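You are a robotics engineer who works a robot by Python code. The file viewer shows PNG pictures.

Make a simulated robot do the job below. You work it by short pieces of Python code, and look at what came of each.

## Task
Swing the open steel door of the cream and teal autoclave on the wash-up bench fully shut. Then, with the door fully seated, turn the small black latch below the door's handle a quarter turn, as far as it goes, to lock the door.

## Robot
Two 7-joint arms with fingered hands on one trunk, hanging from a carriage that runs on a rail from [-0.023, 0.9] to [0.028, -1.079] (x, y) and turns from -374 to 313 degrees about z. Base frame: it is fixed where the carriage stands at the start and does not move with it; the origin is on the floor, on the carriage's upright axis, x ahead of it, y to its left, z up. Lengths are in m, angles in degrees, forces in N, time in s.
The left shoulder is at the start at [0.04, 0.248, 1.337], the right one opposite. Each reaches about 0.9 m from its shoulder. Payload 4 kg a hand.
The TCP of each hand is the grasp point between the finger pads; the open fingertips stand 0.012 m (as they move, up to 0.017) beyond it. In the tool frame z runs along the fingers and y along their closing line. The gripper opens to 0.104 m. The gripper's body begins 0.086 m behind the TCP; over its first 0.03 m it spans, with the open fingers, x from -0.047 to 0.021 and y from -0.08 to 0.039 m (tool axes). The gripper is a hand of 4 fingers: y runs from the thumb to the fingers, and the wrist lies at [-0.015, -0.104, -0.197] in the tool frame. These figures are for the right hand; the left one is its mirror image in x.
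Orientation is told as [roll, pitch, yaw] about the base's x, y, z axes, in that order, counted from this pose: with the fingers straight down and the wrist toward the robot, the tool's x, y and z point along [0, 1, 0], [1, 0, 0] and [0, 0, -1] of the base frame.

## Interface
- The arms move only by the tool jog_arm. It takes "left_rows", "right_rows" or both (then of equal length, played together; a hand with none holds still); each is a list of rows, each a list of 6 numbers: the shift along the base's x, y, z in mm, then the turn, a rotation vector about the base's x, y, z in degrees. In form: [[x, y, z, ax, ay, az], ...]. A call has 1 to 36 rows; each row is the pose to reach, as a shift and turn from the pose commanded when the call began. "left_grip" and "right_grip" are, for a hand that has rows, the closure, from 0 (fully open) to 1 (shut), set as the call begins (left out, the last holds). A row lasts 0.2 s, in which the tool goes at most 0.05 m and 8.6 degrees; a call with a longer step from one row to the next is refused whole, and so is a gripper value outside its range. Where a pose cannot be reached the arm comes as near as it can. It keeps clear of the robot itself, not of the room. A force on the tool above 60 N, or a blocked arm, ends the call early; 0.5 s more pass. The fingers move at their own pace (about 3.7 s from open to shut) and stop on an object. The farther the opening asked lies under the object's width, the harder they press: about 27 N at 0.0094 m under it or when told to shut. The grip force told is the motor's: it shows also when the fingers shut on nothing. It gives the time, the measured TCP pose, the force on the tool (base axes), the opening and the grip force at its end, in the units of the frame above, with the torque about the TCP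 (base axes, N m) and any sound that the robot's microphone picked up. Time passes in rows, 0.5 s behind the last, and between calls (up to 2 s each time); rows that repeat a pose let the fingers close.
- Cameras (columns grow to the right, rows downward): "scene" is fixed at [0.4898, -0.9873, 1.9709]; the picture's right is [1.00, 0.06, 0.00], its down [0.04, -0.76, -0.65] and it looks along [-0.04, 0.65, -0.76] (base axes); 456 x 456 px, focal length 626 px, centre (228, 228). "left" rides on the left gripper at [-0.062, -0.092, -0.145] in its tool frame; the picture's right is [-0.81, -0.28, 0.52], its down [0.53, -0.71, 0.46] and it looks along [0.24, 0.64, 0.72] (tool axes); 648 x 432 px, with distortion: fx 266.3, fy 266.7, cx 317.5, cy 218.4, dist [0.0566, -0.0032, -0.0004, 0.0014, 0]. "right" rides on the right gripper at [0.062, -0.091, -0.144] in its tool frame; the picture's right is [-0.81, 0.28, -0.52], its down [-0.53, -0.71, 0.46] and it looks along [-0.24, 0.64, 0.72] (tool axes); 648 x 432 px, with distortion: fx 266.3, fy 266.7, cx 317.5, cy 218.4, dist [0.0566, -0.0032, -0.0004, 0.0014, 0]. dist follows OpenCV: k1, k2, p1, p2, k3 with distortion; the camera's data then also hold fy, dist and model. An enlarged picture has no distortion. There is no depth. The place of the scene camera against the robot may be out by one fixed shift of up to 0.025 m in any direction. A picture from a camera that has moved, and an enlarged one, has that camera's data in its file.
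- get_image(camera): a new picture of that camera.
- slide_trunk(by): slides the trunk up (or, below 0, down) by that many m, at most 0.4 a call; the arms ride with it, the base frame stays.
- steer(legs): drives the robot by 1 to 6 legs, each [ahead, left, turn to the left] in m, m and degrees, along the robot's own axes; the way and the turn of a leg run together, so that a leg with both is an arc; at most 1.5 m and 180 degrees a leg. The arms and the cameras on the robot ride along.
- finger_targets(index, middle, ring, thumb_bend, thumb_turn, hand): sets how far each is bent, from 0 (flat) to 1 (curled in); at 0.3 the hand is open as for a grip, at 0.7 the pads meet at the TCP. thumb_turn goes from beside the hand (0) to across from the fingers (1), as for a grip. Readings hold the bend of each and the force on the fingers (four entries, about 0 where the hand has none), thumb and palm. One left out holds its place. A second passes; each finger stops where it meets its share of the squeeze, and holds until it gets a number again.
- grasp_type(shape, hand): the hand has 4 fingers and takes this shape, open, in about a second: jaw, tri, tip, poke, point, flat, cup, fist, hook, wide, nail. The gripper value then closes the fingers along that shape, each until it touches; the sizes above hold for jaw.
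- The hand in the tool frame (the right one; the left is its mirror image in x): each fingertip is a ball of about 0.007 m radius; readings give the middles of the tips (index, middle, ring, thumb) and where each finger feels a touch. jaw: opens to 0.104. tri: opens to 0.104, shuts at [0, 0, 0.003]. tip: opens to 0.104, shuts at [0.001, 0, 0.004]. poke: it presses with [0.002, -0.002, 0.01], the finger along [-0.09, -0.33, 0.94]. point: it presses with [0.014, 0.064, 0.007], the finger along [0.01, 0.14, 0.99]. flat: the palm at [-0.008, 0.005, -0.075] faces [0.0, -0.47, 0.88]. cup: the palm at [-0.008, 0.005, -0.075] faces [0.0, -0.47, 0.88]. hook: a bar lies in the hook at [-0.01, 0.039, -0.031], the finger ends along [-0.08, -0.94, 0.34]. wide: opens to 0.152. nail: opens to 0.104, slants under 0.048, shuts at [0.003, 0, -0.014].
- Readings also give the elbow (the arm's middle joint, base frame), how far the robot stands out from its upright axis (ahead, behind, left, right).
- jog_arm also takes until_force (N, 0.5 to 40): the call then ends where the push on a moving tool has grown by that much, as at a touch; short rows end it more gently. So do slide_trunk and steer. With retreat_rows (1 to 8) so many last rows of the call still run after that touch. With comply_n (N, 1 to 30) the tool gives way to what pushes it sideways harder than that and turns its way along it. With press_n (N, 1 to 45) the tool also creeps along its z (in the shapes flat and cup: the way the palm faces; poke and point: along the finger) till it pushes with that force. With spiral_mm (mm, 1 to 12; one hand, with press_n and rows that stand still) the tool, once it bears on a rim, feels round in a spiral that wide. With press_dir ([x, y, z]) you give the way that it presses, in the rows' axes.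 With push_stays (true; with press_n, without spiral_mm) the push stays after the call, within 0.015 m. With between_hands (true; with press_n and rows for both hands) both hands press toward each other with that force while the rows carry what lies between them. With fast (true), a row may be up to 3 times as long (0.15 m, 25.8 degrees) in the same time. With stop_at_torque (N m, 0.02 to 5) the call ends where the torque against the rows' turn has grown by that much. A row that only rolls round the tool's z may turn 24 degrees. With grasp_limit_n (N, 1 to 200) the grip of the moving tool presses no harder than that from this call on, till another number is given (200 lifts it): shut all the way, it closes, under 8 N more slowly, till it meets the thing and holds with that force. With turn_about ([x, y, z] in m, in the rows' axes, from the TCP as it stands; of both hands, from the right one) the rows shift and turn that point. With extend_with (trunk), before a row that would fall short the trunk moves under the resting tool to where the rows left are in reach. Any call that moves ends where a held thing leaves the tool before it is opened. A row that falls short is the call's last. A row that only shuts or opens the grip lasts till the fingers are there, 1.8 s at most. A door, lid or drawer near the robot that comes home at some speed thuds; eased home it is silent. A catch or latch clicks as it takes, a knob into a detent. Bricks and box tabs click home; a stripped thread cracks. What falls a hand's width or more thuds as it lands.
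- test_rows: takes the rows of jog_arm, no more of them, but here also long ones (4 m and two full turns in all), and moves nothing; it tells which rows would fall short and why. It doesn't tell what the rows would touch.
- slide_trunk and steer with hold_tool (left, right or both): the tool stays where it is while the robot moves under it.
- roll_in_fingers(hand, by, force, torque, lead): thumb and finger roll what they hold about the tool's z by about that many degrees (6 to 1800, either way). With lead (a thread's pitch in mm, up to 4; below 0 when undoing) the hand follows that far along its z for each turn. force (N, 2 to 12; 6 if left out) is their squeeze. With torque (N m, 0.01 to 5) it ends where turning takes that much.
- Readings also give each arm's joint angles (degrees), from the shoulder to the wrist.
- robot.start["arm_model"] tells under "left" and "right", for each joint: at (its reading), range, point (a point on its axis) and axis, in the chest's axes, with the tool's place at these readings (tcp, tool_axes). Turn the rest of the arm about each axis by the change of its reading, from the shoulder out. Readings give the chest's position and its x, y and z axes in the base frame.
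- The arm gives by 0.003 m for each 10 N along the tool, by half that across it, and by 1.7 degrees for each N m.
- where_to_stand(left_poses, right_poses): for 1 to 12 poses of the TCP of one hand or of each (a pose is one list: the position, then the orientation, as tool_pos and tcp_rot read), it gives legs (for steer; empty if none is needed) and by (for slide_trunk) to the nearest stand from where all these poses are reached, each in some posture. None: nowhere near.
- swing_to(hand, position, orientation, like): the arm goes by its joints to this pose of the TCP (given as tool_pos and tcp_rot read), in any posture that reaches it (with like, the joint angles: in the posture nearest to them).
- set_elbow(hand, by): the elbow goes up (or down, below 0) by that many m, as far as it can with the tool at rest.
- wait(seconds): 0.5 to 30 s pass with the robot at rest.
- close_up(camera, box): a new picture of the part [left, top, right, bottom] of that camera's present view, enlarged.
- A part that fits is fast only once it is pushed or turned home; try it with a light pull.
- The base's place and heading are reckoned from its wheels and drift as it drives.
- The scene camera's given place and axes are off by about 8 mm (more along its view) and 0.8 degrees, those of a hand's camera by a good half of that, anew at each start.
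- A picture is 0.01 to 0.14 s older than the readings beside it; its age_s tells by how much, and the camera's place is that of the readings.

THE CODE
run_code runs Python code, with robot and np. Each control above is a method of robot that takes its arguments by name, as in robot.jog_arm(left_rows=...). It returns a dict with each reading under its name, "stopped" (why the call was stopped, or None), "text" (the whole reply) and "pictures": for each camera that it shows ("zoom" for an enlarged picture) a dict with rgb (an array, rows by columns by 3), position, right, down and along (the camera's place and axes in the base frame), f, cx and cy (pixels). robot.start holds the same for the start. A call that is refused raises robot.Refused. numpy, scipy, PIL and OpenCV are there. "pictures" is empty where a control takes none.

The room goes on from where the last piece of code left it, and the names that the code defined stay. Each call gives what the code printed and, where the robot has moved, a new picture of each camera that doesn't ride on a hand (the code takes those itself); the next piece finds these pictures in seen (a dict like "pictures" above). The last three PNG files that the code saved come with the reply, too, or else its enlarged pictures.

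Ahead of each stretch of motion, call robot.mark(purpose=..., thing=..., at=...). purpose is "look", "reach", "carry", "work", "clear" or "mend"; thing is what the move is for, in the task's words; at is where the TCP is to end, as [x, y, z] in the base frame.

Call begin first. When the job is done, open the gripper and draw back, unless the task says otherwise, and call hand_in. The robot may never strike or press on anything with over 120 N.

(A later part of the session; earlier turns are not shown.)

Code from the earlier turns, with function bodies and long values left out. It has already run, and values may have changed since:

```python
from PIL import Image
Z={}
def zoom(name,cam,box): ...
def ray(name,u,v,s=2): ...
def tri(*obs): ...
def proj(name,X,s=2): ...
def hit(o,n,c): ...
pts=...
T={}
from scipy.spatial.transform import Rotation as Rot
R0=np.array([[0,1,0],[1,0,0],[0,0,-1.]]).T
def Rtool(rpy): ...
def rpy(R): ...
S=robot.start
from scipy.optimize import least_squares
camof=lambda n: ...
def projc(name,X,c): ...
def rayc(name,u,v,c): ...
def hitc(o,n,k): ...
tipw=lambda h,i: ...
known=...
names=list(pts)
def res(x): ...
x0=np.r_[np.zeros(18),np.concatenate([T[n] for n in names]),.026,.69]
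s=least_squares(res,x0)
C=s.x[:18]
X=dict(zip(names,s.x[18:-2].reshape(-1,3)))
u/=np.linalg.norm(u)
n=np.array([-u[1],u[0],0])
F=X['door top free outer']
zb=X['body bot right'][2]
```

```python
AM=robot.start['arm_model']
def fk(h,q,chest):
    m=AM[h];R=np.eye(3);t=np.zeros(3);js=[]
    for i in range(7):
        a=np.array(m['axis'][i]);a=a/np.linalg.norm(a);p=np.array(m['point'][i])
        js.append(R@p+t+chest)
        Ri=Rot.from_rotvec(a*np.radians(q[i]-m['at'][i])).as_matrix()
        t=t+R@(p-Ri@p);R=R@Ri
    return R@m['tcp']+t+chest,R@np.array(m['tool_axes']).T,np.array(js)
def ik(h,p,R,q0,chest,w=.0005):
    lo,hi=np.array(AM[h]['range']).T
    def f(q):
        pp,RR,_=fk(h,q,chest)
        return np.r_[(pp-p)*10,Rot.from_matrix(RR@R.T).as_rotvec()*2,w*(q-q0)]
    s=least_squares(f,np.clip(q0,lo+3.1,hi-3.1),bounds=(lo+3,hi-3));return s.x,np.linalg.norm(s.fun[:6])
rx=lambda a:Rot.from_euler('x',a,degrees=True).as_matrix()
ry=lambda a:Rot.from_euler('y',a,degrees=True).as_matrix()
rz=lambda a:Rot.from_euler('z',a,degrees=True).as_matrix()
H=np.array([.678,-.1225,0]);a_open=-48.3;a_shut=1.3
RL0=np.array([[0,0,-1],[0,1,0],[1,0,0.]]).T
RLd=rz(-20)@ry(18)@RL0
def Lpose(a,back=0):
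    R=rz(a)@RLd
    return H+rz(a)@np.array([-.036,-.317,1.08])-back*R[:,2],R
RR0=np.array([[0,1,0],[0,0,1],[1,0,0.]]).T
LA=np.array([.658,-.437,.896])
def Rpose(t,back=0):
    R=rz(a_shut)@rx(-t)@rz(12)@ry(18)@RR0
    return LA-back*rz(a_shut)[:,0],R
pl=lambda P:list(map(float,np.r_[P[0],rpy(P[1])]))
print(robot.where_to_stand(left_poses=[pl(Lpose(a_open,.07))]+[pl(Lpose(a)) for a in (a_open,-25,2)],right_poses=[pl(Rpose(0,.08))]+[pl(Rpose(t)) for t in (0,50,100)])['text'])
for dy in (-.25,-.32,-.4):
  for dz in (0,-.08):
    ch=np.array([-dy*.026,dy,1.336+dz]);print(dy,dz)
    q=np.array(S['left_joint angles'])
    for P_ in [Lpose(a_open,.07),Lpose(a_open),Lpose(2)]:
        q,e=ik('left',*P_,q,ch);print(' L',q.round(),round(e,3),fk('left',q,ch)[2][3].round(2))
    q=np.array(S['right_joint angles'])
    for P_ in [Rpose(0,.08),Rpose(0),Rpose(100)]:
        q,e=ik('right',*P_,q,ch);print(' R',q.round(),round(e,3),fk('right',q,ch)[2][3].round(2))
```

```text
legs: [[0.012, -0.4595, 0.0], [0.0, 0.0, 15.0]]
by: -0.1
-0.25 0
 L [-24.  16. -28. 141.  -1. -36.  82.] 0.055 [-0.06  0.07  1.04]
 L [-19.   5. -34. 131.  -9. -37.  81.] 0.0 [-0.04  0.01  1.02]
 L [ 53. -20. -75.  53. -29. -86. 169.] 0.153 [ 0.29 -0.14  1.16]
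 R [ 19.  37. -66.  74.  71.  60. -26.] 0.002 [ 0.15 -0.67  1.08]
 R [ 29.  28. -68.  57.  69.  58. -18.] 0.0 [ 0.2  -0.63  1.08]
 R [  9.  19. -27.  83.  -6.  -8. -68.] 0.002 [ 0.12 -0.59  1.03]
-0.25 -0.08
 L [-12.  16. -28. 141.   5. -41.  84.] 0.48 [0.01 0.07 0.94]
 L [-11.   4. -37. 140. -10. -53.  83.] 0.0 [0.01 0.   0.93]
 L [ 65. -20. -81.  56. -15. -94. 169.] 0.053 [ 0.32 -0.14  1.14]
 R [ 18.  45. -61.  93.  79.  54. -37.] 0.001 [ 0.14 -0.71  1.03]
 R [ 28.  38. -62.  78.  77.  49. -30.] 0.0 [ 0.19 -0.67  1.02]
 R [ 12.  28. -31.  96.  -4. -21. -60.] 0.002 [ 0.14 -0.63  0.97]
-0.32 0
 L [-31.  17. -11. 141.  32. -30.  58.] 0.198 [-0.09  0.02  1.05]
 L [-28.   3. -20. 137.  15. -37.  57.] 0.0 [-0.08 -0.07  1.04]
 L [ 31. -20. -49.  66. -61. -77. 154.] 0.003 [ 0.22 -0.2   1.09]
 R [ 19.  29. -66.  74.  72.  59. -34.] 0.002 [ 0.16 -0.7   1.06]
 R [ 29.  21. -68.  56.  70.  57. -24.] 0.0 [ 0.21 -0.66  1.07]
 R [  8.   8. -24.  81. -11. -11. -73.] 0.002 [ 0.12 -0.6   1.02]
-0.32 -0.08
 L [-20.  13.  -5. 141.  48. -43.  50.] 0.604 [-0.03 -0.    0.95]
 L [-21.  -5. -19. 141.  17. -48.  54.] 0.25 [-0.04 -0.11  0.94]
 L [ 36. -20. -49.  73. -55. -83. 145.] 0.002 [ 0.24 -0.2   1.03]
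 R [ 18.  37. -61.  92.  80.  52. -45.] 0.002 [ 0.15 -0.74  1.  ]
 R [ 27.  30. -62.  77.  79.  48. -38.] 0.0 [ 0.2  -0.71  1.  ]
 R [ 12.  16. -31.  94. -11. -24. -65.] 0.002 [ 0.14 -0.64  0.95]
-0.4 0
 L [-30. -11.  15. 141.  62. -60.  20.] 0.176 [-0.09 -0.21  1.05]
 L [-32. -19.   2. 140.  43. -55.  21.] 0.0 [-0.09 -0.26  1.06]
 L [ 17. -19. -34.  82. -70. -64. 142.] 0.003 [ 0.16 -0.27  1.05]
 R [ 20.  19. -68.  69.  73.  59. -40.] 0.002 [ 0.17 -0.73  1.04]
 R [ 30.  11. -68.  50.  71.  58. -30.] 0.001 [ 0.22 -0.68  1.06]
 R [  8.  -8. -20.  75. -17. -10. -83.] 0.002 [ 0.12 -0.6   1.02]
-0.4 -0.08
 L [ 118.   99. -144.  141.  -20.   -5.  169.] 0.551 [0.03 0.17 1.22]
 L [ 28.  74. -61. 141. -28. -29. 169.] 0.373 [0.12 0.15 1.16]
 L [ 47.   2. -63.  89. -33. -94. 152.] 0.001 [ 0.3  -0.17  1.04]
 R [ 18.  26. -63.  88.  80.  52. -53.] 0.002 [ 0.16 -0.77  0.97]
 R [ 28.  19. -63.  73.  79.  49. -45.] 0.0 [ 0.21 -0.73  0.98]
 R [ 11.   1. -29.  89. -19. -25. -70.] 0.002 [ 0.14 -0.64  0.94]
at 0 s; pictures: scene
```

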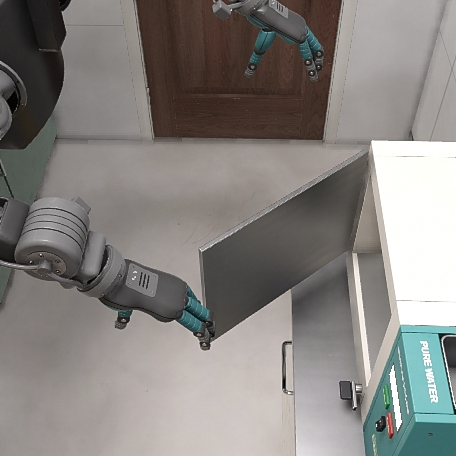

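```python
def row(P0,P1): return list(map(float,np.r_[(P1[0]-P0[0])*1000,Rot.from_matrix(P1[1]@P0[1].T).as_rotvec(degrees=True)]))
pose=lambda r,h:(np.array(r[h+'_tool_pos']),Rtool(r[h+'_tcp_rot']))
def local(P_,dy,hd,dz): return rz(-hd)@(P_[0]-np.array([-dy*.026,dy,dz])),rz(-hd)@P_[1]
for dy,hd,dz in [(-.2,-20,-.08),(-.25,-15,-.05),(-.15,-30,-.12),(-.3,-15,0),(0,-40,-.18)]:
    print('=====',dy,hd,dz)
    Lp=[Lpose(a_open,.06),Lpose(a_open),Lpose(-25),Lpose(2),Lpose(2,.1)]
    Rp=[Rpose(0,.1),Rpose(0),Rpose(50),Rpose(105),Rpose(105,.1)]
    for h,Ps in (('left',Lp),('right',Rp)):
        Ps=[local(p,dy,hd,dz) for p in Ps]
        r=robot.test_rows(**{h+'_rows':[row(pose(S,h),p) for p in Ps]});print(r['text'])
        q=np.array(S[h+'_joint angles']);ch=np.array([0,0,1.336])
        for p in Ps:
            q,e=ik(h,*p,q,ch);print('   ',q.round(),round(e,3),fk(h,q,ch)[2][3].round(2))
```

```text
===== -0.2 -20 -0.08
left hand would fall short: row 1, 2, 3 (row 1: joint 4 at its end (1 is at the shoulder); short by 0.085 m and 36.0 degrees; another posture of the arm reaches the last pose; with extend_with the robot looks for a place from which the rows are in reach)
left fingertips at the last pose, as now bent (base frame): [[0.598, 0.051, 1.195], [0.594, 0.052, 1.179], [0.584, 0.052, 1.164], [0.599, -0.066, 1.19]]
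    [ 43.  47. -93. 141. -46. -90. 169.] 0.708 [0.21 0.46 1.16]
    [ 47.  43. -87. 141. -28. -88. 162.] 0.247 [0.23 0.45 1.16]
    [  51.   18.  -78.  116.  -23. -105.  159.] 0.0 [0.29 0.32 1.14]
    [  61.   -5.  -71.   65.  -22. -105.  167.] 0.001 [0.33 0.19 1.19]
    [  42.   -8.  -57.   88.  -50. -112.  147.] 0.001 [0.27 0.18 1.11]
every row is in reach
right fingertips at the last pose, as now bent (base frame): [[0.601, 0.017, 0.952], [0.603, 0.023, 0.968], [0.601, 0.028, 0.984], [0.606, -0.093, 0.994]]
    [ 32.  32. -72.  79.  66.  44. -21.] 0.002 [ 0.2  -0.39  1.09]
    [ 44.  16. -76.  52.  62.  46.  -8.] 0.001 [ 0.27 -0.31  1.11]
    [ 44.  23. -70.  67.  48.  20. -46.] 0.001 [ 0.26 -0.35  1.12]
    [ 38.  19. -59.  76.   7. -14. -65.] 0.001 [ 0.24 -0.33  1.1 ]
    [ 22.  29. -52.  99.  -0. -20. -64.] 0.0 [ 0.17 -0.39  1.07]
===== -0.25 -15 -0.05
left hand would fall short: row 1, 2, 3 (row 1: joint 4 at its end (1 is at the shoulder); short by 0.102 m and 37.0 degrees; another posture of the arm reaches the last pose; with extend_with the robot looks for a place from which the rows are in reach)
left fingertips at the last pose, as now bent (base frame): [[0.586, 0.047, 1.165], [0.582, 0.048, 1.149], [0.573, 0.049, 1.134], [0.577, -0.07, 1.16]]
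    [-39.  -0. -14. 141.  17. -16.  55.] 0.633 [-0.14  0.24  1.07]
    [-37. -16. -21. 141.   2. -32.  52.] 0.24 [-0.12  0.15  1.07]
    [-11. -20. -34. 118. -63. -50. 112.] 0.002 [0.01 0.12 1.04]
    [ 33. -20. -37.  71. -67. -83. 148.] 0.002 [0.22 0.12 1.1 ]
    [ 21. -17. -45.  93. -71. -92. 139.] 0.0 [0.17 0.13 1.06]
every row is in reach
right fingertips at the last pose, as now bent (base frame): [[0.586, 0.012, 0.922], [0.589, 0.018, 0.938], [0.587, 0.024, 0.954], [0.581, -0.097, 0.964]]
    [ 27.  30. -70.  78.  67.  49. -27.] 0.002 [ 0.18 -0.38  1.08]
    [ 39.  15. -73.  53.  64.  49. -14.] 0.001 [ 0.25 -0.31  1.09]
    [ 36.  21. -64.  68.  53.  21. -58.] 0.001 [ 0.23 -0.34  1.09]
    [ 25.  13. -45.  77.   3. -15. -77.] 0.001 [ 0.2  -0.3   1.05]
    [  8.  20. -40.  98.  -3. -20. -77.] 0.0 [ 0.11 -0.34  1.03]
===== -0.15 -30 -0.12
left hand would fall short: row 1, 2, 3 (row 1: joint 4 at its end (1 is at the shoulder); short by 0.082 m and 38.0 degrees; another posture of the arm reaches the last pose; with extend_with the robot looks for a place from which the rows are in reach)
left fingertips at the last pose, as now bent (base frame): [[0.606, 0.111, 1.235], [0.602, 0.112, 1.219], [0.593, 0.111, 1.204], [0.628, -0.004, 1.23]]
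    [  36.   30.  -78.  141.  -45. -112.  147.] 0.797 [0.22 0.38 1.1 ]
    [  36.   34.  -70.  141.  -31. -100.  147.] 0.338 [0.22 0.4  1.11]
    [  45.   16.  -64.  116.  -30. -109.  148.] 0.0 [0.27 0.31 1.12]
    [  59.   -3.  -58.   66.  -32. -108.  159.] 0.001 [0.33 0.2  1.19]
    [  42.  -11.  -46.   87.  -60. -112.  140.] 0.001 [0.27 0.17 1.12]
right hand would fall short: row 2, 3 (row 2: joint 7 at its end (1 is at the shoulder); short by 0.038 m and 0.0 degrees; another posture of the arm reaches the last pose; with extend_with the robot looks for a place from which the rows are in reach)
right fingertips at the last pose, as now bent (base frame): [[0.615, 0.078, 0.992], [0.616, 0.085, 1.008], [0.613, 0.09, 1.024], [0.639, -0.029, 1.034]]
    [ 42.  27. -77.  75.  61.  40. -10.] 0.002 [ 0.25 -0.37  1.12]
    [ 53.   7. -83.  42.  56.  45.   5.] 0.001 [ 0.3  -0.26  1.14]
    [ 57.  15. -83.  57.  41.  24. -28.] 0.001 [ 0.31 -0.3   1.16]
    [ 57.  16. -80.  68.  11.  -7. -50.] 0.001 [ 0.31 -0.31  1.17]
    [ 46.  31. -74.  94.   4. -16. -50.] 0.0 [ 0.26 -0.39  1.14]
===== -0.3 -15 0
left hand would fall short: row 1, 2, 3 (row 1: joint 4 at its end (1 is at the shoulder); short by 0.146 m and 41.0 degrees; another posture of the arm reaches the last pose; with extend_with the robot looks for a place from which the rows are in reach)
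left fingertips at the last pose, as now bent (base frame): [[0.572, 0.094, 1.115], [0.567, 0.096, 1.099], [0.558, 0.097, 1.084], [0.562, -0.022, 1.11]]
    [-46.  13.  -4. 141.  32. -12.  54.] 0.422 [-0.17  0.32  1.09]
    [-40.  -4. -11. 141.  16. -26.  52.] 0.13 [-0.15  0.22  1.07]
    [-21. -20. -27. 121. -60. -37. 110.] 0.003 [-0.04  0.12  1.05]
    [ 20. -20. -28.  78. -76. -73. 148.] 0.001 [0.17 0.12 1.06]
    [  6. -17. -37. 100. -79. -79. 139.] 0.0 [0.1  0.13 1.04]
every row is in reach
right fingertips at the last pose, as now bent (base frame): [[0.572, 0.06, 0.872], [0.575, 0.066, 0.888], [0.573, 0.072, 0.904], [0.567, -0.049, 0.914]]
    [ 27.  19. -74.  65.  65.  55. -25.] 0.002 [ 0.19 -0.33  1.06]
    [ 39.   1. -78.  30.  61.  57.  -8.] 0.002 [ 0.25 -0.22  1.09]
    [ 36.  12. -69.  55.  53.  28. -59.] 0.002 [ 0.24 -0.29  1.08]
    [ 21.   0. -38.  66.   1.  -8. -88.] 0.002 [ 0.18 -0.23  1.04]
    [  3.   7. -35.  88.  -4. -13. -89.] 0.0 [ 0.08 -0.27  1.01]
===== 0 -40 -0.18
left hand would fall short: row 4 (row 4: joint 2, 7 at its end (1 is at the shoulder); short by 0.008 m and 2.0 degrees; another posture of the arm reaches the last pose; with extend_with the robot looks for a place from which the rows are in reach)
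left fingertips at the last pose, as now bent (base frame): [[0.677, 0.103, 1.295], [0.673, 0.102, 1.279], [0.664, 0.1, 1.264], [0.718, -0.007, 1.29]]
    [  39.   19.  -55.  141.  -28. -112.  129.] 0.033 [0.25 0.33 1.1 ]
    [  40.   17.  -55.  131.  -27. -104.  132.] 0.0 [0.26 0.32 1.1 ]
    [  53.    1.  -54.   93.  -35. -107.  142.] 0.001 [0.31 0.23 1.15]
    [ 83. -20. -67.  19. -12. -95. 169.] 0.098 [0.33 0.11 1.31]
    [  65.  -20.  -41.   52.  -52. -112.  151.] 0.009 [0.32 0.12 1.23]
right hand would fall short: row 2, 3, 4 (row 2: the arm is stretched; short by 0.038 m and 0.0 degrees; another posture of the arm reaches the last pose; with extend_with the robot looks for a place from which the rows are in reach)
right fingertips at the last pose, as now bent (base frame): [[0.691, 0.071, 1.052], [0.691, 0.078, 1.068], [0.688, 0.082, 1.084], [0.733, -0.03, 1.094]]
    [ 62.  20. -90.  53.  51.  45.  21.] 0.004 [ 0.32 -0.33  1.19]
    [ 65.  -8. -95.  11.  47.  50.  37.] 0.23 [ 0.33 -0.18  1.2 ]
    [  71.   -7. -106.   10.   34.   49.   10.] 0.086 [ 0.34 -0.18  1.22]
    [  79.    4. -107.   41.   15.   20.  -26.] 0.001 [ 0.36 -0.24  1.26]
    [  76.   28. -100.   76.   12.    7.  -33.] 0.001 [ 0.33 -0.37  1.26]
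at 0 s; pictures: scene
```

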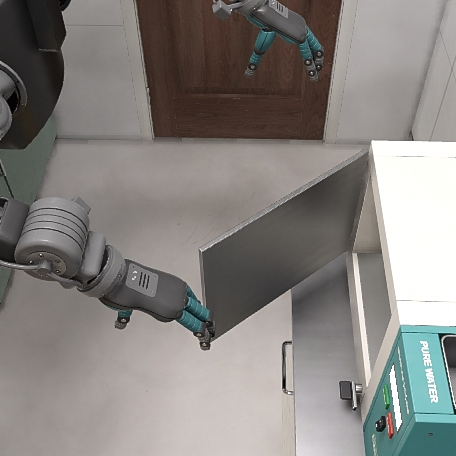

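```python
RL0=np.array([[0,0,1],[0,-1,0],[1,0,0.]]).T
RLd=ry(12)@RL0
for dy,hd,dz in [(-.2,0,0),(-.25,0,0),(-.25,0,-.06),(-.15,-10,-.06)]:
    print('=====',dy,hd,dz)
    Lp=[Lpose(a_open,.08),Lpose(a_open),Lpose(-25),Lpose(2),Lpose(2,.1)]
    Rp=[Rpose(0,.1),Rpose(0),Rpose(50),Rpose(105),Rpose(105,.1)]
    for h,Ps in (('left',Lp),('right',Rp)):
        Ps=[local(p,dy,hd,dz) for p in Ps]
        r=robot.test_rows(**{h+'_rows':[row(pose(S,h),p) for p in Ps]});print(r['text'].split('\n')[0])
        q=np.array(S[h+'_joint angles']);ch=np.array([0,0,1.336])
        for p in Ps:
            q,e=ik(h,*p,q,ch);print('   ',q.round(),round(e,3),fk(h,q,ch)[2][3].round(2))
```

```text
===== -0.2 0 0
every row is in reach
    [ 62.  55. -97. 131. -20.   6.  -5.] 0.002 [0.23 0.5  1.23]
    [ 64.  41. -96. 117. -19.   6.  -4.] 0.0 [0.28 0.44 1.22]
    [ 61.  19. -92. 102. -16. -22.  -3.] 0.0 [0.32 0.32 1.18]
    [ 61.  -7. -85.  65. -21. -36.   3.] 0.001 [0.32 0.18 1.18]
    [ 58.  -2. -88.  86. -19. -53.  -2.] 0.0 [0.31 0.2  1.17]
every row is in reach
    [ 17.  43. -66.  77.  71.  63. -22.] 0.002 [ 0.13 -0.45  1.1 ]
    [ 30.  32. -68.  55.  68.  58. -12.] 0.001 [ 0.19 -0.4   1.09]
    [ 28.  41. -64.  72.  64.  34. -60.] 0.001 [ 0.18 -0.44  1.11]
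    [  8.  23. -24.  83.  13.  -8. -88.] 0.002 [ 0.11 -0.36  1.04]
    [-11.  23. -16. 101.   8.  -9. -90.] 0.0 [ 0.01 -0.37  1.03]
===== -0.25 0 0
every row is in reach
    [ 59.  64. -93. 133. -19.  14.  -9.] 0.002 [0.18 0.53 1.25]
    [ 62.  50. -94. 120. -18.  12.  -6.] 0.0 [0.24 0.48 1.22]
    [ 59.  28. -90. 108. -16. -19.  -5.] 0.0 [0.3  0.37 1.18]
    [ 59.   3. -83.  76. -20. -37.  -0.] 0.0 [0.32 0.23 1.17]
    [ 56.   6. -86.  96. -19. -53.  -4.] 0.0 [0.31 0.25 1.15]
every row is in reach
    [ 17.  39. -66.  78.  71.  61. -28.] 0.002 [ 0.13 -0.43  1.08]
    [ 29.  28. -68.  57.  69.  57. -18.] 0.001 [ 0.2  -0.38  1.08]
    [ 27.  36. -62.  73.  68.  32. -68.] 0.001 [ 0.18 -0.42  1.09]
    [  7.  14. -21.  83.  10. -11. -95.] 0.002 [ 0.11 -0.32  1.02]
    [-11.  14. -16. 101.   6. -12. -96.] 0.0 [ 0.01 -0.32  1.02]
===== -0.25 0 -0.06
left hand would fall short: row 1 (row 1: joint 4 at its end (1 is at the shoulder); short by 0.097 m and 71.0 degrees; another posture of the arm reaches the last pose; with extend_with the robot looks for a place from which the rows are in reach)
    [ 73.  67. -98. 138. -19.  12.   2.] 0.001 [0.19 0.53 1.29]
    [ 73.  51. -97. 126. -19.   9.   4.] 0.0 [0.26 0.48 1.27]
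    [ 74.  28. -97. 113. -12. -24.   4.] 0.001 [0.33 0.38 1.25]
    [ 73.   4. -92.  81.  -8. -42.   6.] 0.0 [0.35 0.24 1.24]
    [ 73.   7. -93. 100.  -8. -58.   4.] 0.0 [0.35 0.26 1.24]
every row is in reach
    [ 15.  45. -62.  92.  77.  56. -36.] 0.002 [ 0.12 -0.46  1.1 ]
    [ 28.  36. -63.  73.  75.  51. -27.] 0.0 [ 0.18 -0.41  1.09]
    [ 28.  42. -60.  86.  83.  27. -81.] 0.002 [ 0.17 -0.45  1.11]
    [  7.  16. -20.  93.  10. -21. -93.] 0.002 [ 0.11 -0.33  1.03]
    [-12.  16. -16. 111.   5. -21. -93.] 0.0 [ 0.01 -0.33  1.02]
===== -0.15 -10 -0.06
every row is in reach
    [  75.   58. -101.  140.  -18.   -9.    3.] 0.002 [0.23 0.51 1.28]
    [ 74.  45. -98. 126. -17.  -7.   5.] 0.0 [0.28 0.46 1.26]
    [ 74.  22. -96. 108. -11. -34.   5.] 0.0 [0.34 0.34 1.25]
    [ 73.  -1. -91.  71.  -8. -47.   7.] 0.0 [0.35 0.21 1.24]
    [ 73.   0. -92.  88.  -8. -63.   5.] 0.0 [0.35 0.22 1.24]
every row is in reach
    [ 26.  45. -68.  81.  68.  52. -17.] 0.002 [ 0.16 -0.46  1.12]
    [ 38.  31. -71.  58.  64.  50.  -7.] 0.001 [ 0.23 -0.39  1.11]
    [ 38.  38. -67.  72.  53.  26. -46.] 0.001 [ 0.22 -0.43  1.13]
    [ 27.  32. -46.  83.  10. -10. -69.] 0.001 [ 0.19 -0.4   1.09]
    [  7.  38. -34. 103.   3. -14. -68.] 0.0 [ 0.1  -0.44  1.08]
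at 0 s; pictures: scene
```

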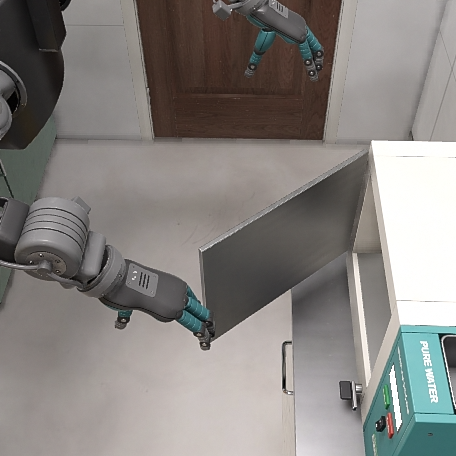

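```python
robot.mark(purpose='reach',thing="autoclave door's handle",at=[.527,-.211,1.273])
r=robot.steer(legs=[[.005,-.2,0]]);print(r['text']);last=r
def shot(c,name=None):
    r=robot.get_image(camera=c);p=r['pictures'][c];im=Image.fromarray(p['rgb']);im.resize((im.width*2,im.height*2),Image.LANCZOS).save((name or c)+'.png');return r
shot('left');shot('right');zoom('l_2','left',[380,170,640,432]);
```

```text
t: 1.9
left_tool_pos: [0.5252, -0.2062, 1.2727]
left_tcp_rot: [0.0, 0.0, 0.2]
left_contact_force: [-0.2, 0.2, 0.8]
left_ft_torque: [0.0, 0.0, 0.05]
left_opening: 0.1036
left_gripper_force: 0.2
left_shape: jaw
left_bend: [0.3, 0.3, 0.3, 0.3, 0.97]
left_finger forces: [0.0, 0.0, 0.0, 0.1, 0.0, 0.1]
left_fingertips: [[-0.0062, 0.0582, 0.0035], [0.0108, 0.0588, 0.0042], [0.028, 0.0607, 0.0004], [-0.0001, -0.0589, 0.0023]]
left_joint angles: [81.4, 15.8, -60.3, 103.4, 48.3, -109.5, 68.3]
left_elbow: [0.3634, 0.1133, 1.3038]
right_tool_pos: [0.3752, -0.7148, 1.2203]
right_tcp_rot: [0.0, -0.1, 0.2]
right_contact_force: [-0.2, -0.4, -0.1]
right_ft_torque: [-0.02, -0.05, 0.0]
right_opening: 0.1034
right_gripper_force: 0.0
right_shape: jaw
right_bend: [0.3, 0.3, 0.3, 0.3, 0.97]
right_finger forces: [0.0, 0.1, 0.1, 0.1, 0.0, 0.0]
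right_fingertips: [[0.006, 0.0589, 0.0029], [-0.0103, 0.0595, 0.004], [-0.0281, 0.0584, -0.0004], [0.0001, -0.0589, 0.0019]]
right_joint angles: [48.0, 128.7, -51.9, 124.1, 110.8, -41.8, 2.6]
right_elbow: [-0.0751, -0.7154, 1.4753]
trunk travel left (down, up): [-0.459, 0.304]
robot x, y, heading: [0.0025, -0.193, 0.3]
stands out: [0.597, 0.151, 0.38, 0.603]
chest position: [0.0054, -0.197, 1.3374]
chest axes: [[1.0, 0.0039, -0.0002], [-0.0039, 1.0, -0.0002], [0.0002, 0.0002, 1.0]]
l_2 (436, 648, 3) {'position': array([ 0.4345, -0.2667,  1.4168]), 'right': array([-0.2731, -0.8109, -0.5176]), 'down': array([-0.7151,  0.531 , -0.4547]), 'along': array([ 0.6435,  0.2459, -0.7249]), 'f': 457.2, 'cx': 107.0, 'cy': 82.3, 'age_s': 0.026}
at 2 s; pictures: scene, left.png, right.png, l_2.png
```

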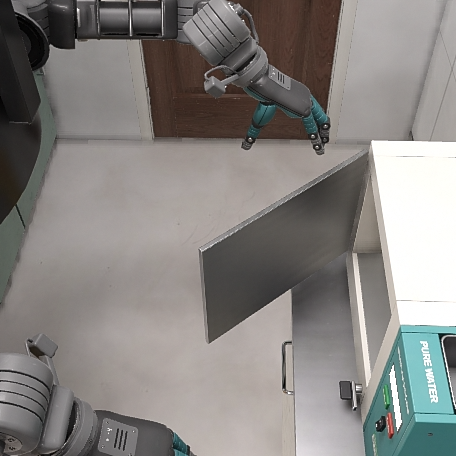

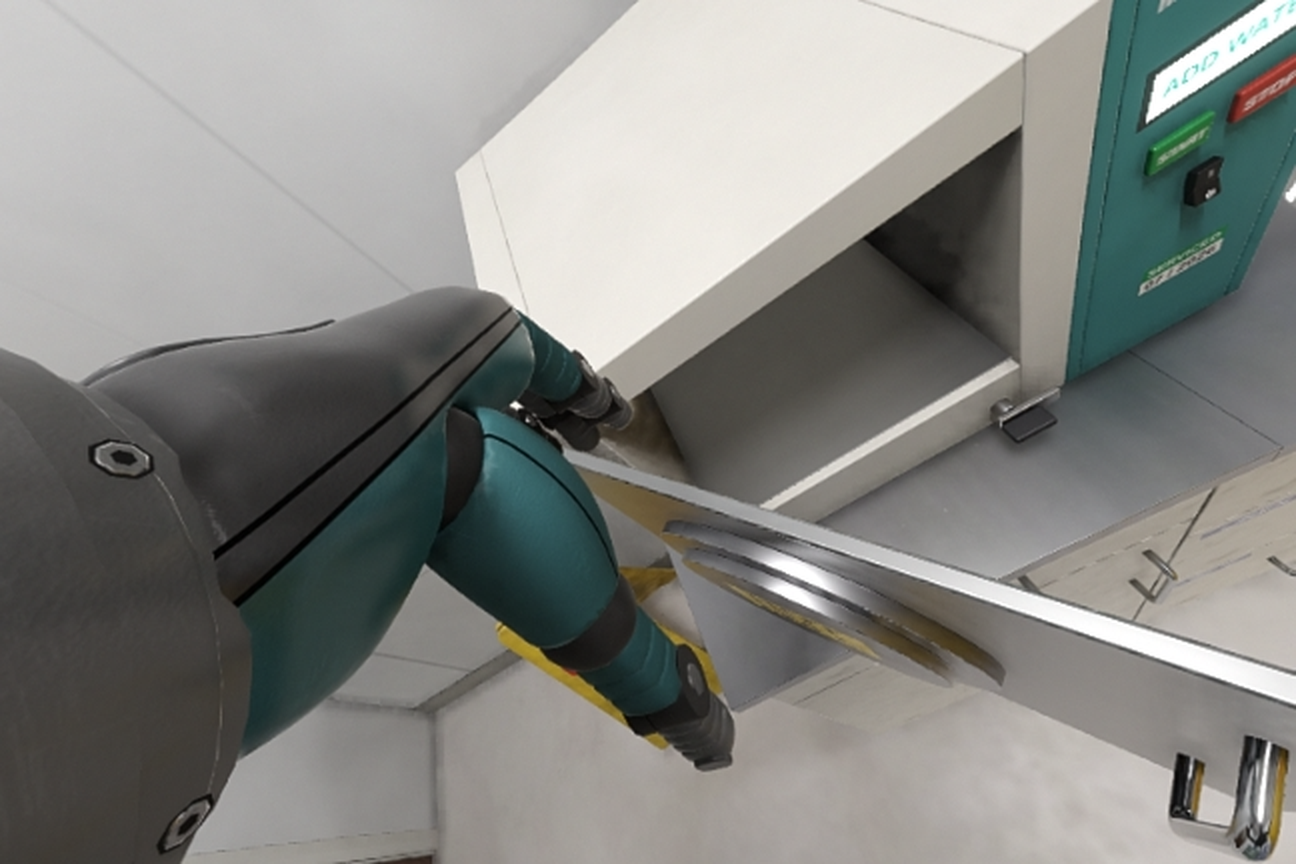

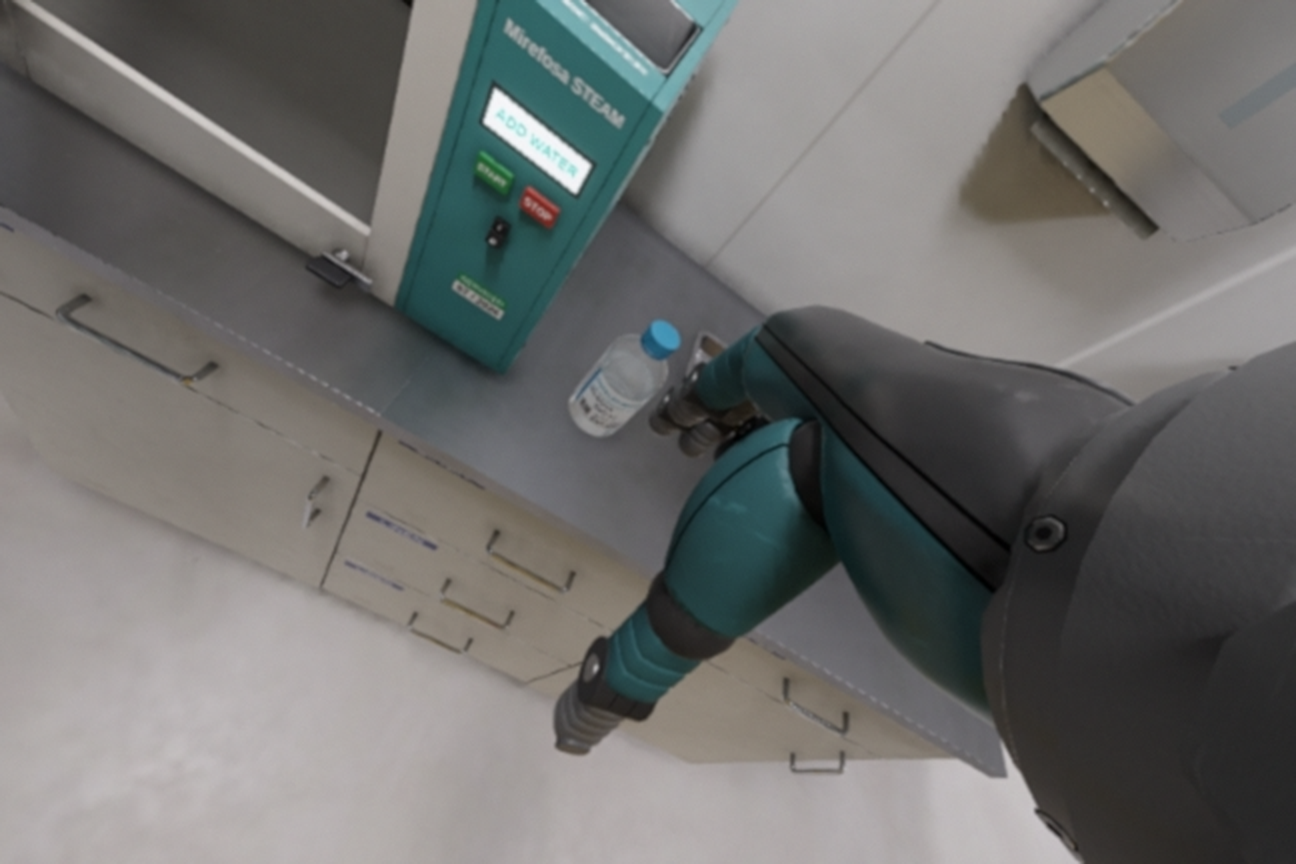

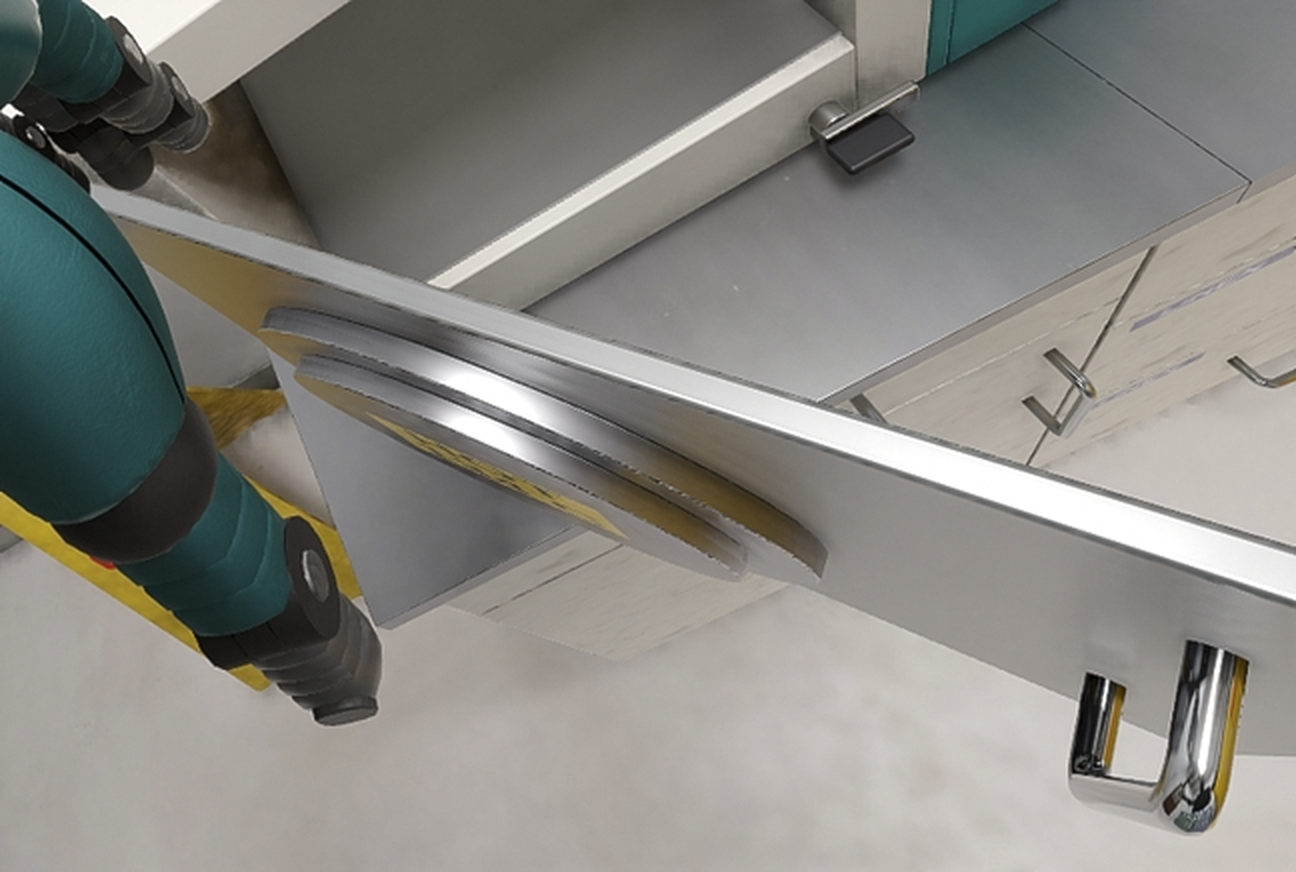

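```python
zoom('l_2latch','left',[460,165,568,237]);zoom('r_2latch','right',[120,95,228,167]);zoom('l_2top','left',[440,0,648,140]);
```

```text
l_2latch (436, 648, 3) {'position': array([ 0.4345, -0.2667,  1.4168]), 'right': array([-0.2731, -0.8109, -0.5176]), 'down': array([-0.7151,  0.531 , -0.4547]), 'along': array([ 0.6435,  0.2459, -0.7249]), 'f': 1644.8, 'cx': -846.3, 'cy': 323.0, 'age_s': 0.026}
r_2latch (436, 648, 3) {'position': array([ 0.2855, -0.653 ,  1.3654]), 'right': array([ 0.2793, -0.809 ,  0.5172]), 'down': array([-0.7116, -0.5361, -0.4541]), 'along': array([ 0.6446, -0.2413, -0.7255]), 'f': 1628.6, 'cx': 1181.2, 'cy': 740.9, 'age_s': 0.018}
l_2top (436, 648, 3) {'position': array([ 0.4345, -0.2667,  1.4168]), 'right': array([-0.2731, -0.8109, -0.5176]), 'down': array([-0.7151,  0.531 , -0.4547]), 'along': array([ 0.6435,  0.2459, -0.7249]), 'f': 854.4, 'cx': -355.4, 'cy': 669.1, 'age_s': 0.026}
at 2 s; pictures: l_2latch.png, r_2latch.png, l_2top.png
```

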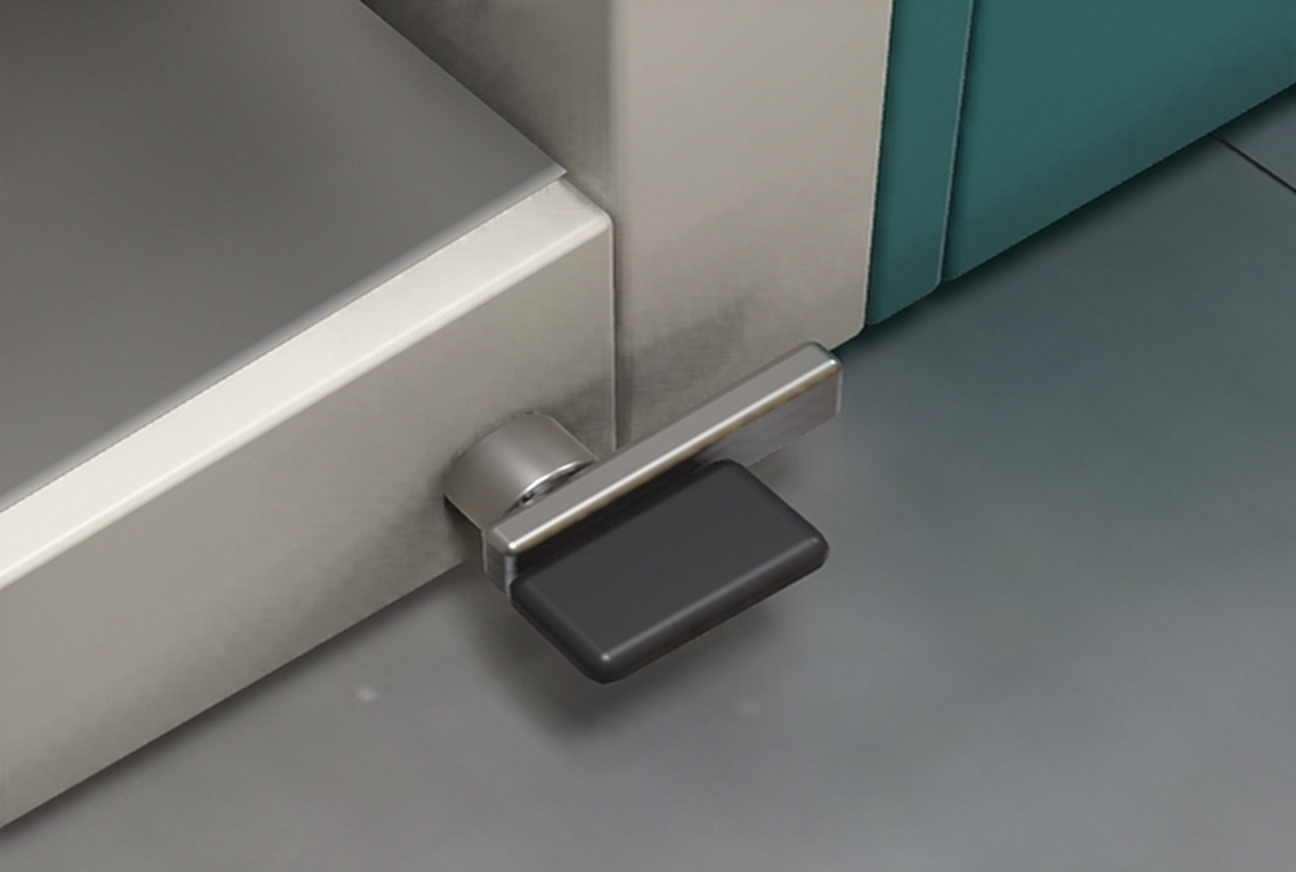

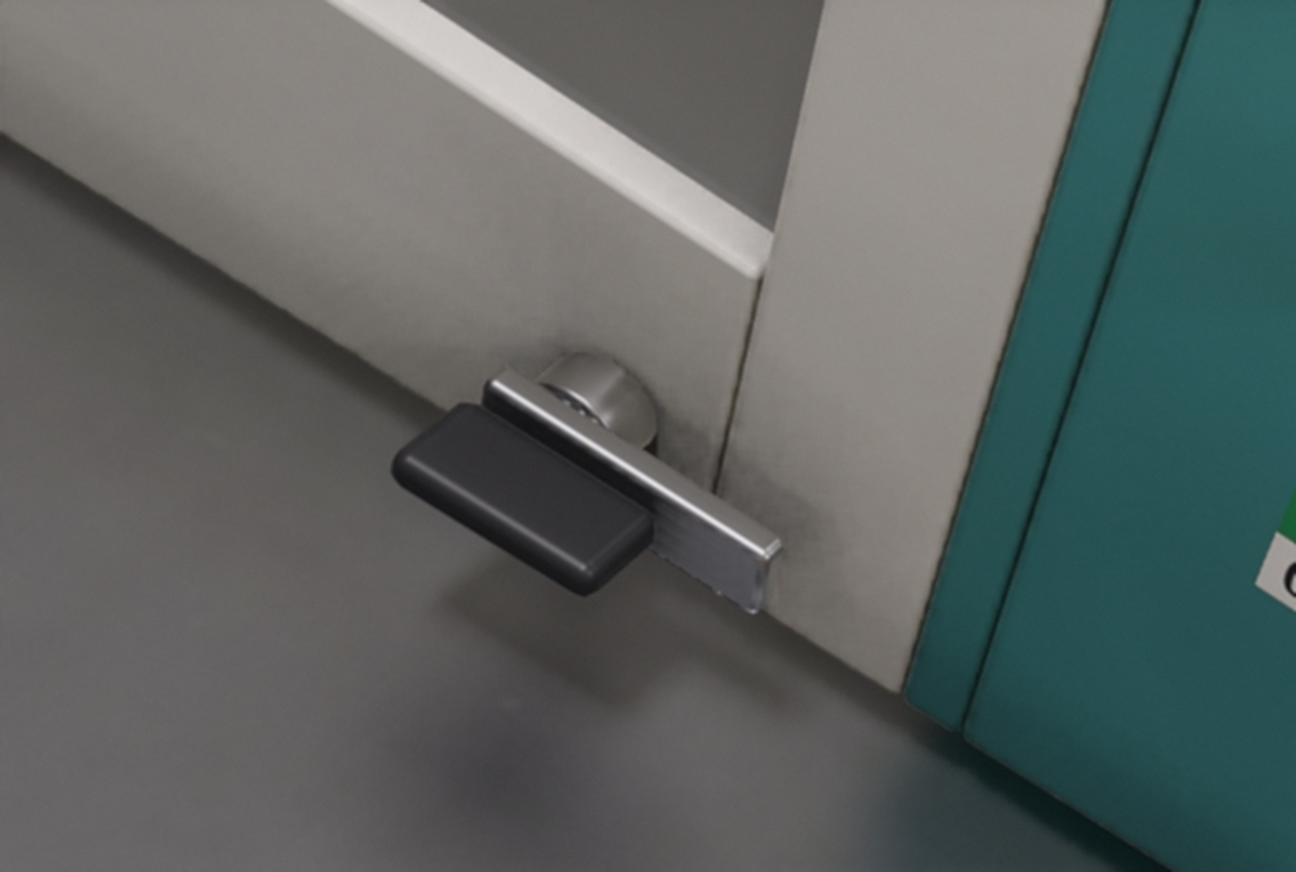

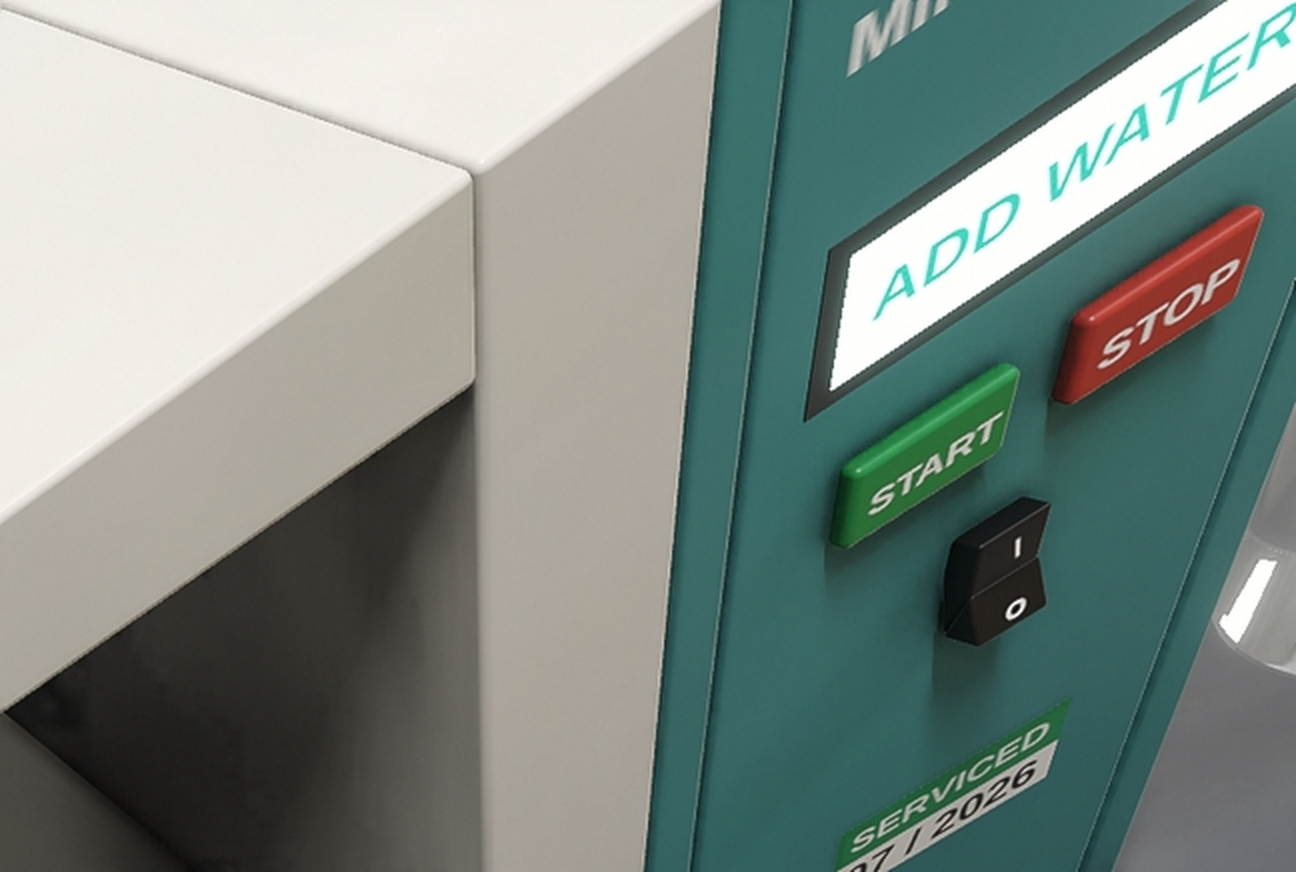

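```python
pts['opening bot right']+=[('l_2latch',613,219),('r_2latch',758,277)]
pts['body bot right']+=[('l_2latch',866,330),('r_2latch',902,698)]
pts['body top right seam']+=[('l_2top',474,171)]
pts['opening top right']+=[('l_2top',476,384)]
pts['tongue end top']+=[('l_2latch',827,351),('r_2latch',773,547)]
pts['tongue start top']+=[('l_2latch',500,538),('r_2latch',501,376)]
pts['wing outer left top']=[('s_latch',303,316),('r_latch',383,450),('l_2latch',604,657),('r_2latch',402,460)]
pts['wing outer right top']=[('s_latch',316,507),('r_latch',535,544),('l_2latch',818,540),('r_2latch',587,570)]
pts['speck']=[('s_latch',286,580),('r_latch',321,421),('l_2latch',366,693),('r_2latch',511,704)]
pts['teal seam bot']=[('r_latch',790,636),('l_2latch',941,285),('r_2latch',963,735)]
pts['bench seam']=[('r_door',1088,764),('l_2',1250,183)]
pts['handle top foot']=[('r_door',517,347),('l_2',1217,650)]
pts['handle bot foot']=[('r_door',513,596),('l_2',1105,680)]
def bundle(extra=None):
    global C,X,GE,gof
    names=list(pts)
    key=lambda n:tuple(np.round(Z[n]['position'],3))
    groups=sorted({key(o[0]) for v in pts.values() for o in v if o[0][0]!='s'})
    first={key('r_door'),key('l_door')}
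    ng=len(groups)
    def cam(name,x):
        p=Z[name];k=camof(name);e=x[6*k:6*k+6];Rc=np.array([p['right'],p['down'],p['along']]).T
        o=p['position']+Rc@e[:3];R=Rc@Rot.from_rotvec(-e[3:]).as_matrix()
        if k:
            g=x[23+6*groups.index(key(name)):][:6];o=o+g[:3];R=Rot.from_rotvec(g[3:]).as_matrix()@R
            if key(name) in first:o=o+x[18:21]
        return o,R
    used={o[0] for v in pts.values() for o in v}|{o[0] for _,o in known}
    def res(x):
        cams={n:cam(n,x) for n in used}
        def e(o,Xp):
            a,R=cams[o[0]];d=R.T@(Xp-a);p=Z[o[0]];m=np.array([(o[1]/2-p['cx'])/p['f'],(o[2]/2-p['cy'])/p['f'],1])
            return d/np.linalg.norm(d)-m/np.linalg.norm(m)
        c=x[:18];yaw,d0=x[21:23];X=dict(zip(names,x[23+6*ng:].reshape(-1,3)));r=[]
        r+=list(c[:3]/.015)+list(c[3:6]/.012)+list(x[18:21]/[.002,.003,.0003])
        for k in (1,2): r+=list(c[6*k:6*k+3]/.003)+list(c[6*k+3:6*k+6]/.006)
        r+=list((x[23:23+6*ng].reshape(-1,6)/[.0006,.0006,.0006,.0012,.0012,.0012]).ravel())
        for n in names:
            for o in pts[n]: r+=list(e(o,X[n])/(.0008 if o[0][0]=='s' else .0015))
        for Xk,o in known: r+=list(e(o,Xk+x[18:21])/.003)
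        n=np.array([np.cos(yaw),np.sin(yaw),0])
        for k in names[4:11]: r.append((X[k]@n-d0)/.001)
        for k in names[5:8]: r.append((X[k][2]-X[names[4]][2])/.001)
        for k in names[1:4]: r.append((X[k][2]-X[names[0]][2])/.001)
        r.append((X['body top right teal'][1]-X['body bot right'][1])/.001)
        r.append((X['body top right seam'][1]-X['opening bot right'][1])/.001)
        r+=list((X['handle top foot']-X['handle bot foot'])[:2]/.001)
        r.append((X['speck'][2]-X['bench seam'][2])/.001)
        return np.array(r)
    x0=np.r_[np.zeros(21),.026,.69,np.zeros(6*ng),np.concatenate([tri(*pts[n])[0] for n in names])]
    s=least_squares(res,x0);C=s.x[:18];print(s.cost,C.reshape(3,6),s.x[18:21],np.degrees(s.x[21]),s.x[22])
    X=dict(zip(names,s.x[23+6*ng:].reshape(-1,3)))
    for n in names:print(n,X[n])
    return s.x[21],s.x[22]
yaw,d0=bundle()
nb=np.array([np.cos(yaw),np.sin(yaw),0])
u=X['door top free outer']-X['door top hinge outer'];print(np.linalg.norm(u));u[2]=0;u/=np.linalg.norm(u);n=np.array([-u[1],u[0],0]);print(u,n,np.degrees(np.arctan2(n[1],n[0])))
F=X['door top free outer'];hf=X['handle top foot']
print('handle',(hf-F)@u,(hf-F)@n,[hitc(('r_door',)+q,u,u@hf) for q in [(340,400),(372,560)]])
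print('door bottom',hitc(('r_door',526,814),u,u@F))
print('boss centre',hitc(('r_2latch',607,403),nb,d0),hitc(('l_2latch',501,470),nb,d0),hitc(('r_latch',521,376),nb,d0))
```

```text
729.186251983717 [[-0.016  -0.0015  0.0378  0.0017 -0.0083  0.0008]
 [-0.0014 -0.0013  0.0026  0.0053 -0.001   0.0003]
 [-0.0007 -0.0018 -0.0111 -0.0021  0.0111  0.0103]] [-0.0005 -0.0003  0.0001] 0.9711650116428826 0.6839313769524612
door top free outer [ 0.4014 -0.3609  1.1903]
door top free inner [ 0.4069 -0.3665  1.1902]
door top hinge outer [ 0.6769 -0.1175  1.1904]
door top hinge inner [ 0.6824 -0.1234  1.1901]
body top left [ 0.6859 -0.1122  1.2049]
body top left seam [ 0.6867 -0.1512  1.205 ]
body top right seam [ 0.691  -0.4495  1.2045]
body top right teal [ 0.6912 -0.4898  1.2046]
opening top right [ 0.6909 -0.4486  1.1665]
opening bot right [ 0.6926 -0.4489  0.9308]
body bot right [ 0.6938 -0.4897  0.8569]
tongue end top [ 0.6768 -0.4686  0.8934]
tongue start top [ 0.6763 -0.419   0.8924]
wing outer left top [ 0.6536 -0.4182  0.888 ]
wing outer right top [ 0.6538 -0.4499  0.8891]
speck [ 0.6838 -0.4142  0.8174]
teal seam bot [ 0.692  -0.5017  0.8585]
bench seam [ 0.5833 -0.5612  0.8195]
handle top foot [ 0.4291 -0.3341  1.1266]
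handle bot foot [ 0.4283 -0.3339  1.0028]
0.36761219253216687
[-0.7494 -0.6621  0.    ] [ 0.6621 -0.7494  0.    ] -48.53862563219039
handle -0.038506670991914564 -0.0017693037840310136 [array([ 0.407 , -0.3091,  1.1056]), array([ 0.407 , -0.3091,  1.0313])]
door bottom [ 0.4003 -0.3597  0.9057]
boss centre [ 0.6913 -0.429   0.8823] [ 0.6913 -0.4302  0.8792] [ 0.6913 -0.4298  0.8813]
at 2 s; pictures: none, as the robot has not moved
```

```python
for k in list(pts)[9:]:
    x,e=tri(*pts[k]);print(k,x,[round(np.linalg.norm(a),4) for a in e])
for o in pts['speck']:print(hit(o,[0,0,1],.85))
```

```text
opening bot right [ 0.7026 -0.4576  0.9231] [np.float64(0.0091), np.float64(0.002), np.float64(0.0049), np.float64(0.006), np.float64(0.0028)]
body bot right [ 0.7068 -0.4984  0.8457] [np.float64(0.0065), np.float64(0.0024), np.float64(0.0081), np.float64(0.0019)]
tongue end top [ 0.6885 -0.4769  0.8839] [np.float64(0.0071), np.float64(0.0024), np.float64(0.0074), np.float64(0.0022)]
tongue start top [ 0.6882 -0.4265  0.8832] [np.float64(0.008), np.float64(0.0034), np.float64(0.0076), np.float64(0.0027)]
wing outer left top [ 0.6649 -0.4254  0.879 ] [np.float64(0.0075), np.float64(0.0025), np.float64(0.0071), np.float64(0.0027)]
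wing outer right top [ 0.6649 -0.4577  0.88  ] [np.float64(0.0072), np.float64(0.0021), np.float64(0.0073), np.float64(0.003)]
speck [ 0.6958 -0.4222  0.8066] [np.float64(0.0192), np.float64(0.022), np.float64(0.0107), np.float64(0.0171)]
teal seam bot [ 0.7026 -0.5114  0.8487] [np.float64(0.0022), np.float64(0.0058), np.float64(0.0036)]
bench seam [ 0.5759 -0.5567  0.8462] [np.float64(0.0043), np.float64(0.0043)]
handle top foot [ 0.4317 -0.3393  1.1254] [np.float64(0.0054), np.float64(0.0054)]
handle bot foot [ 0.4316 -0.3385  1.005 ] [np.float64(0.0056), np.float64(0.0056)]
[ 0.6701 -0.4504  0.85  ]
[ 0.6855 -0.4137  0.85  ]
[ 0.683  -0.4031  0.85  ]
[ 0.6565 -0.4568  0.85  ]
at 2 s; pictures: none, as the robot has not moved
```

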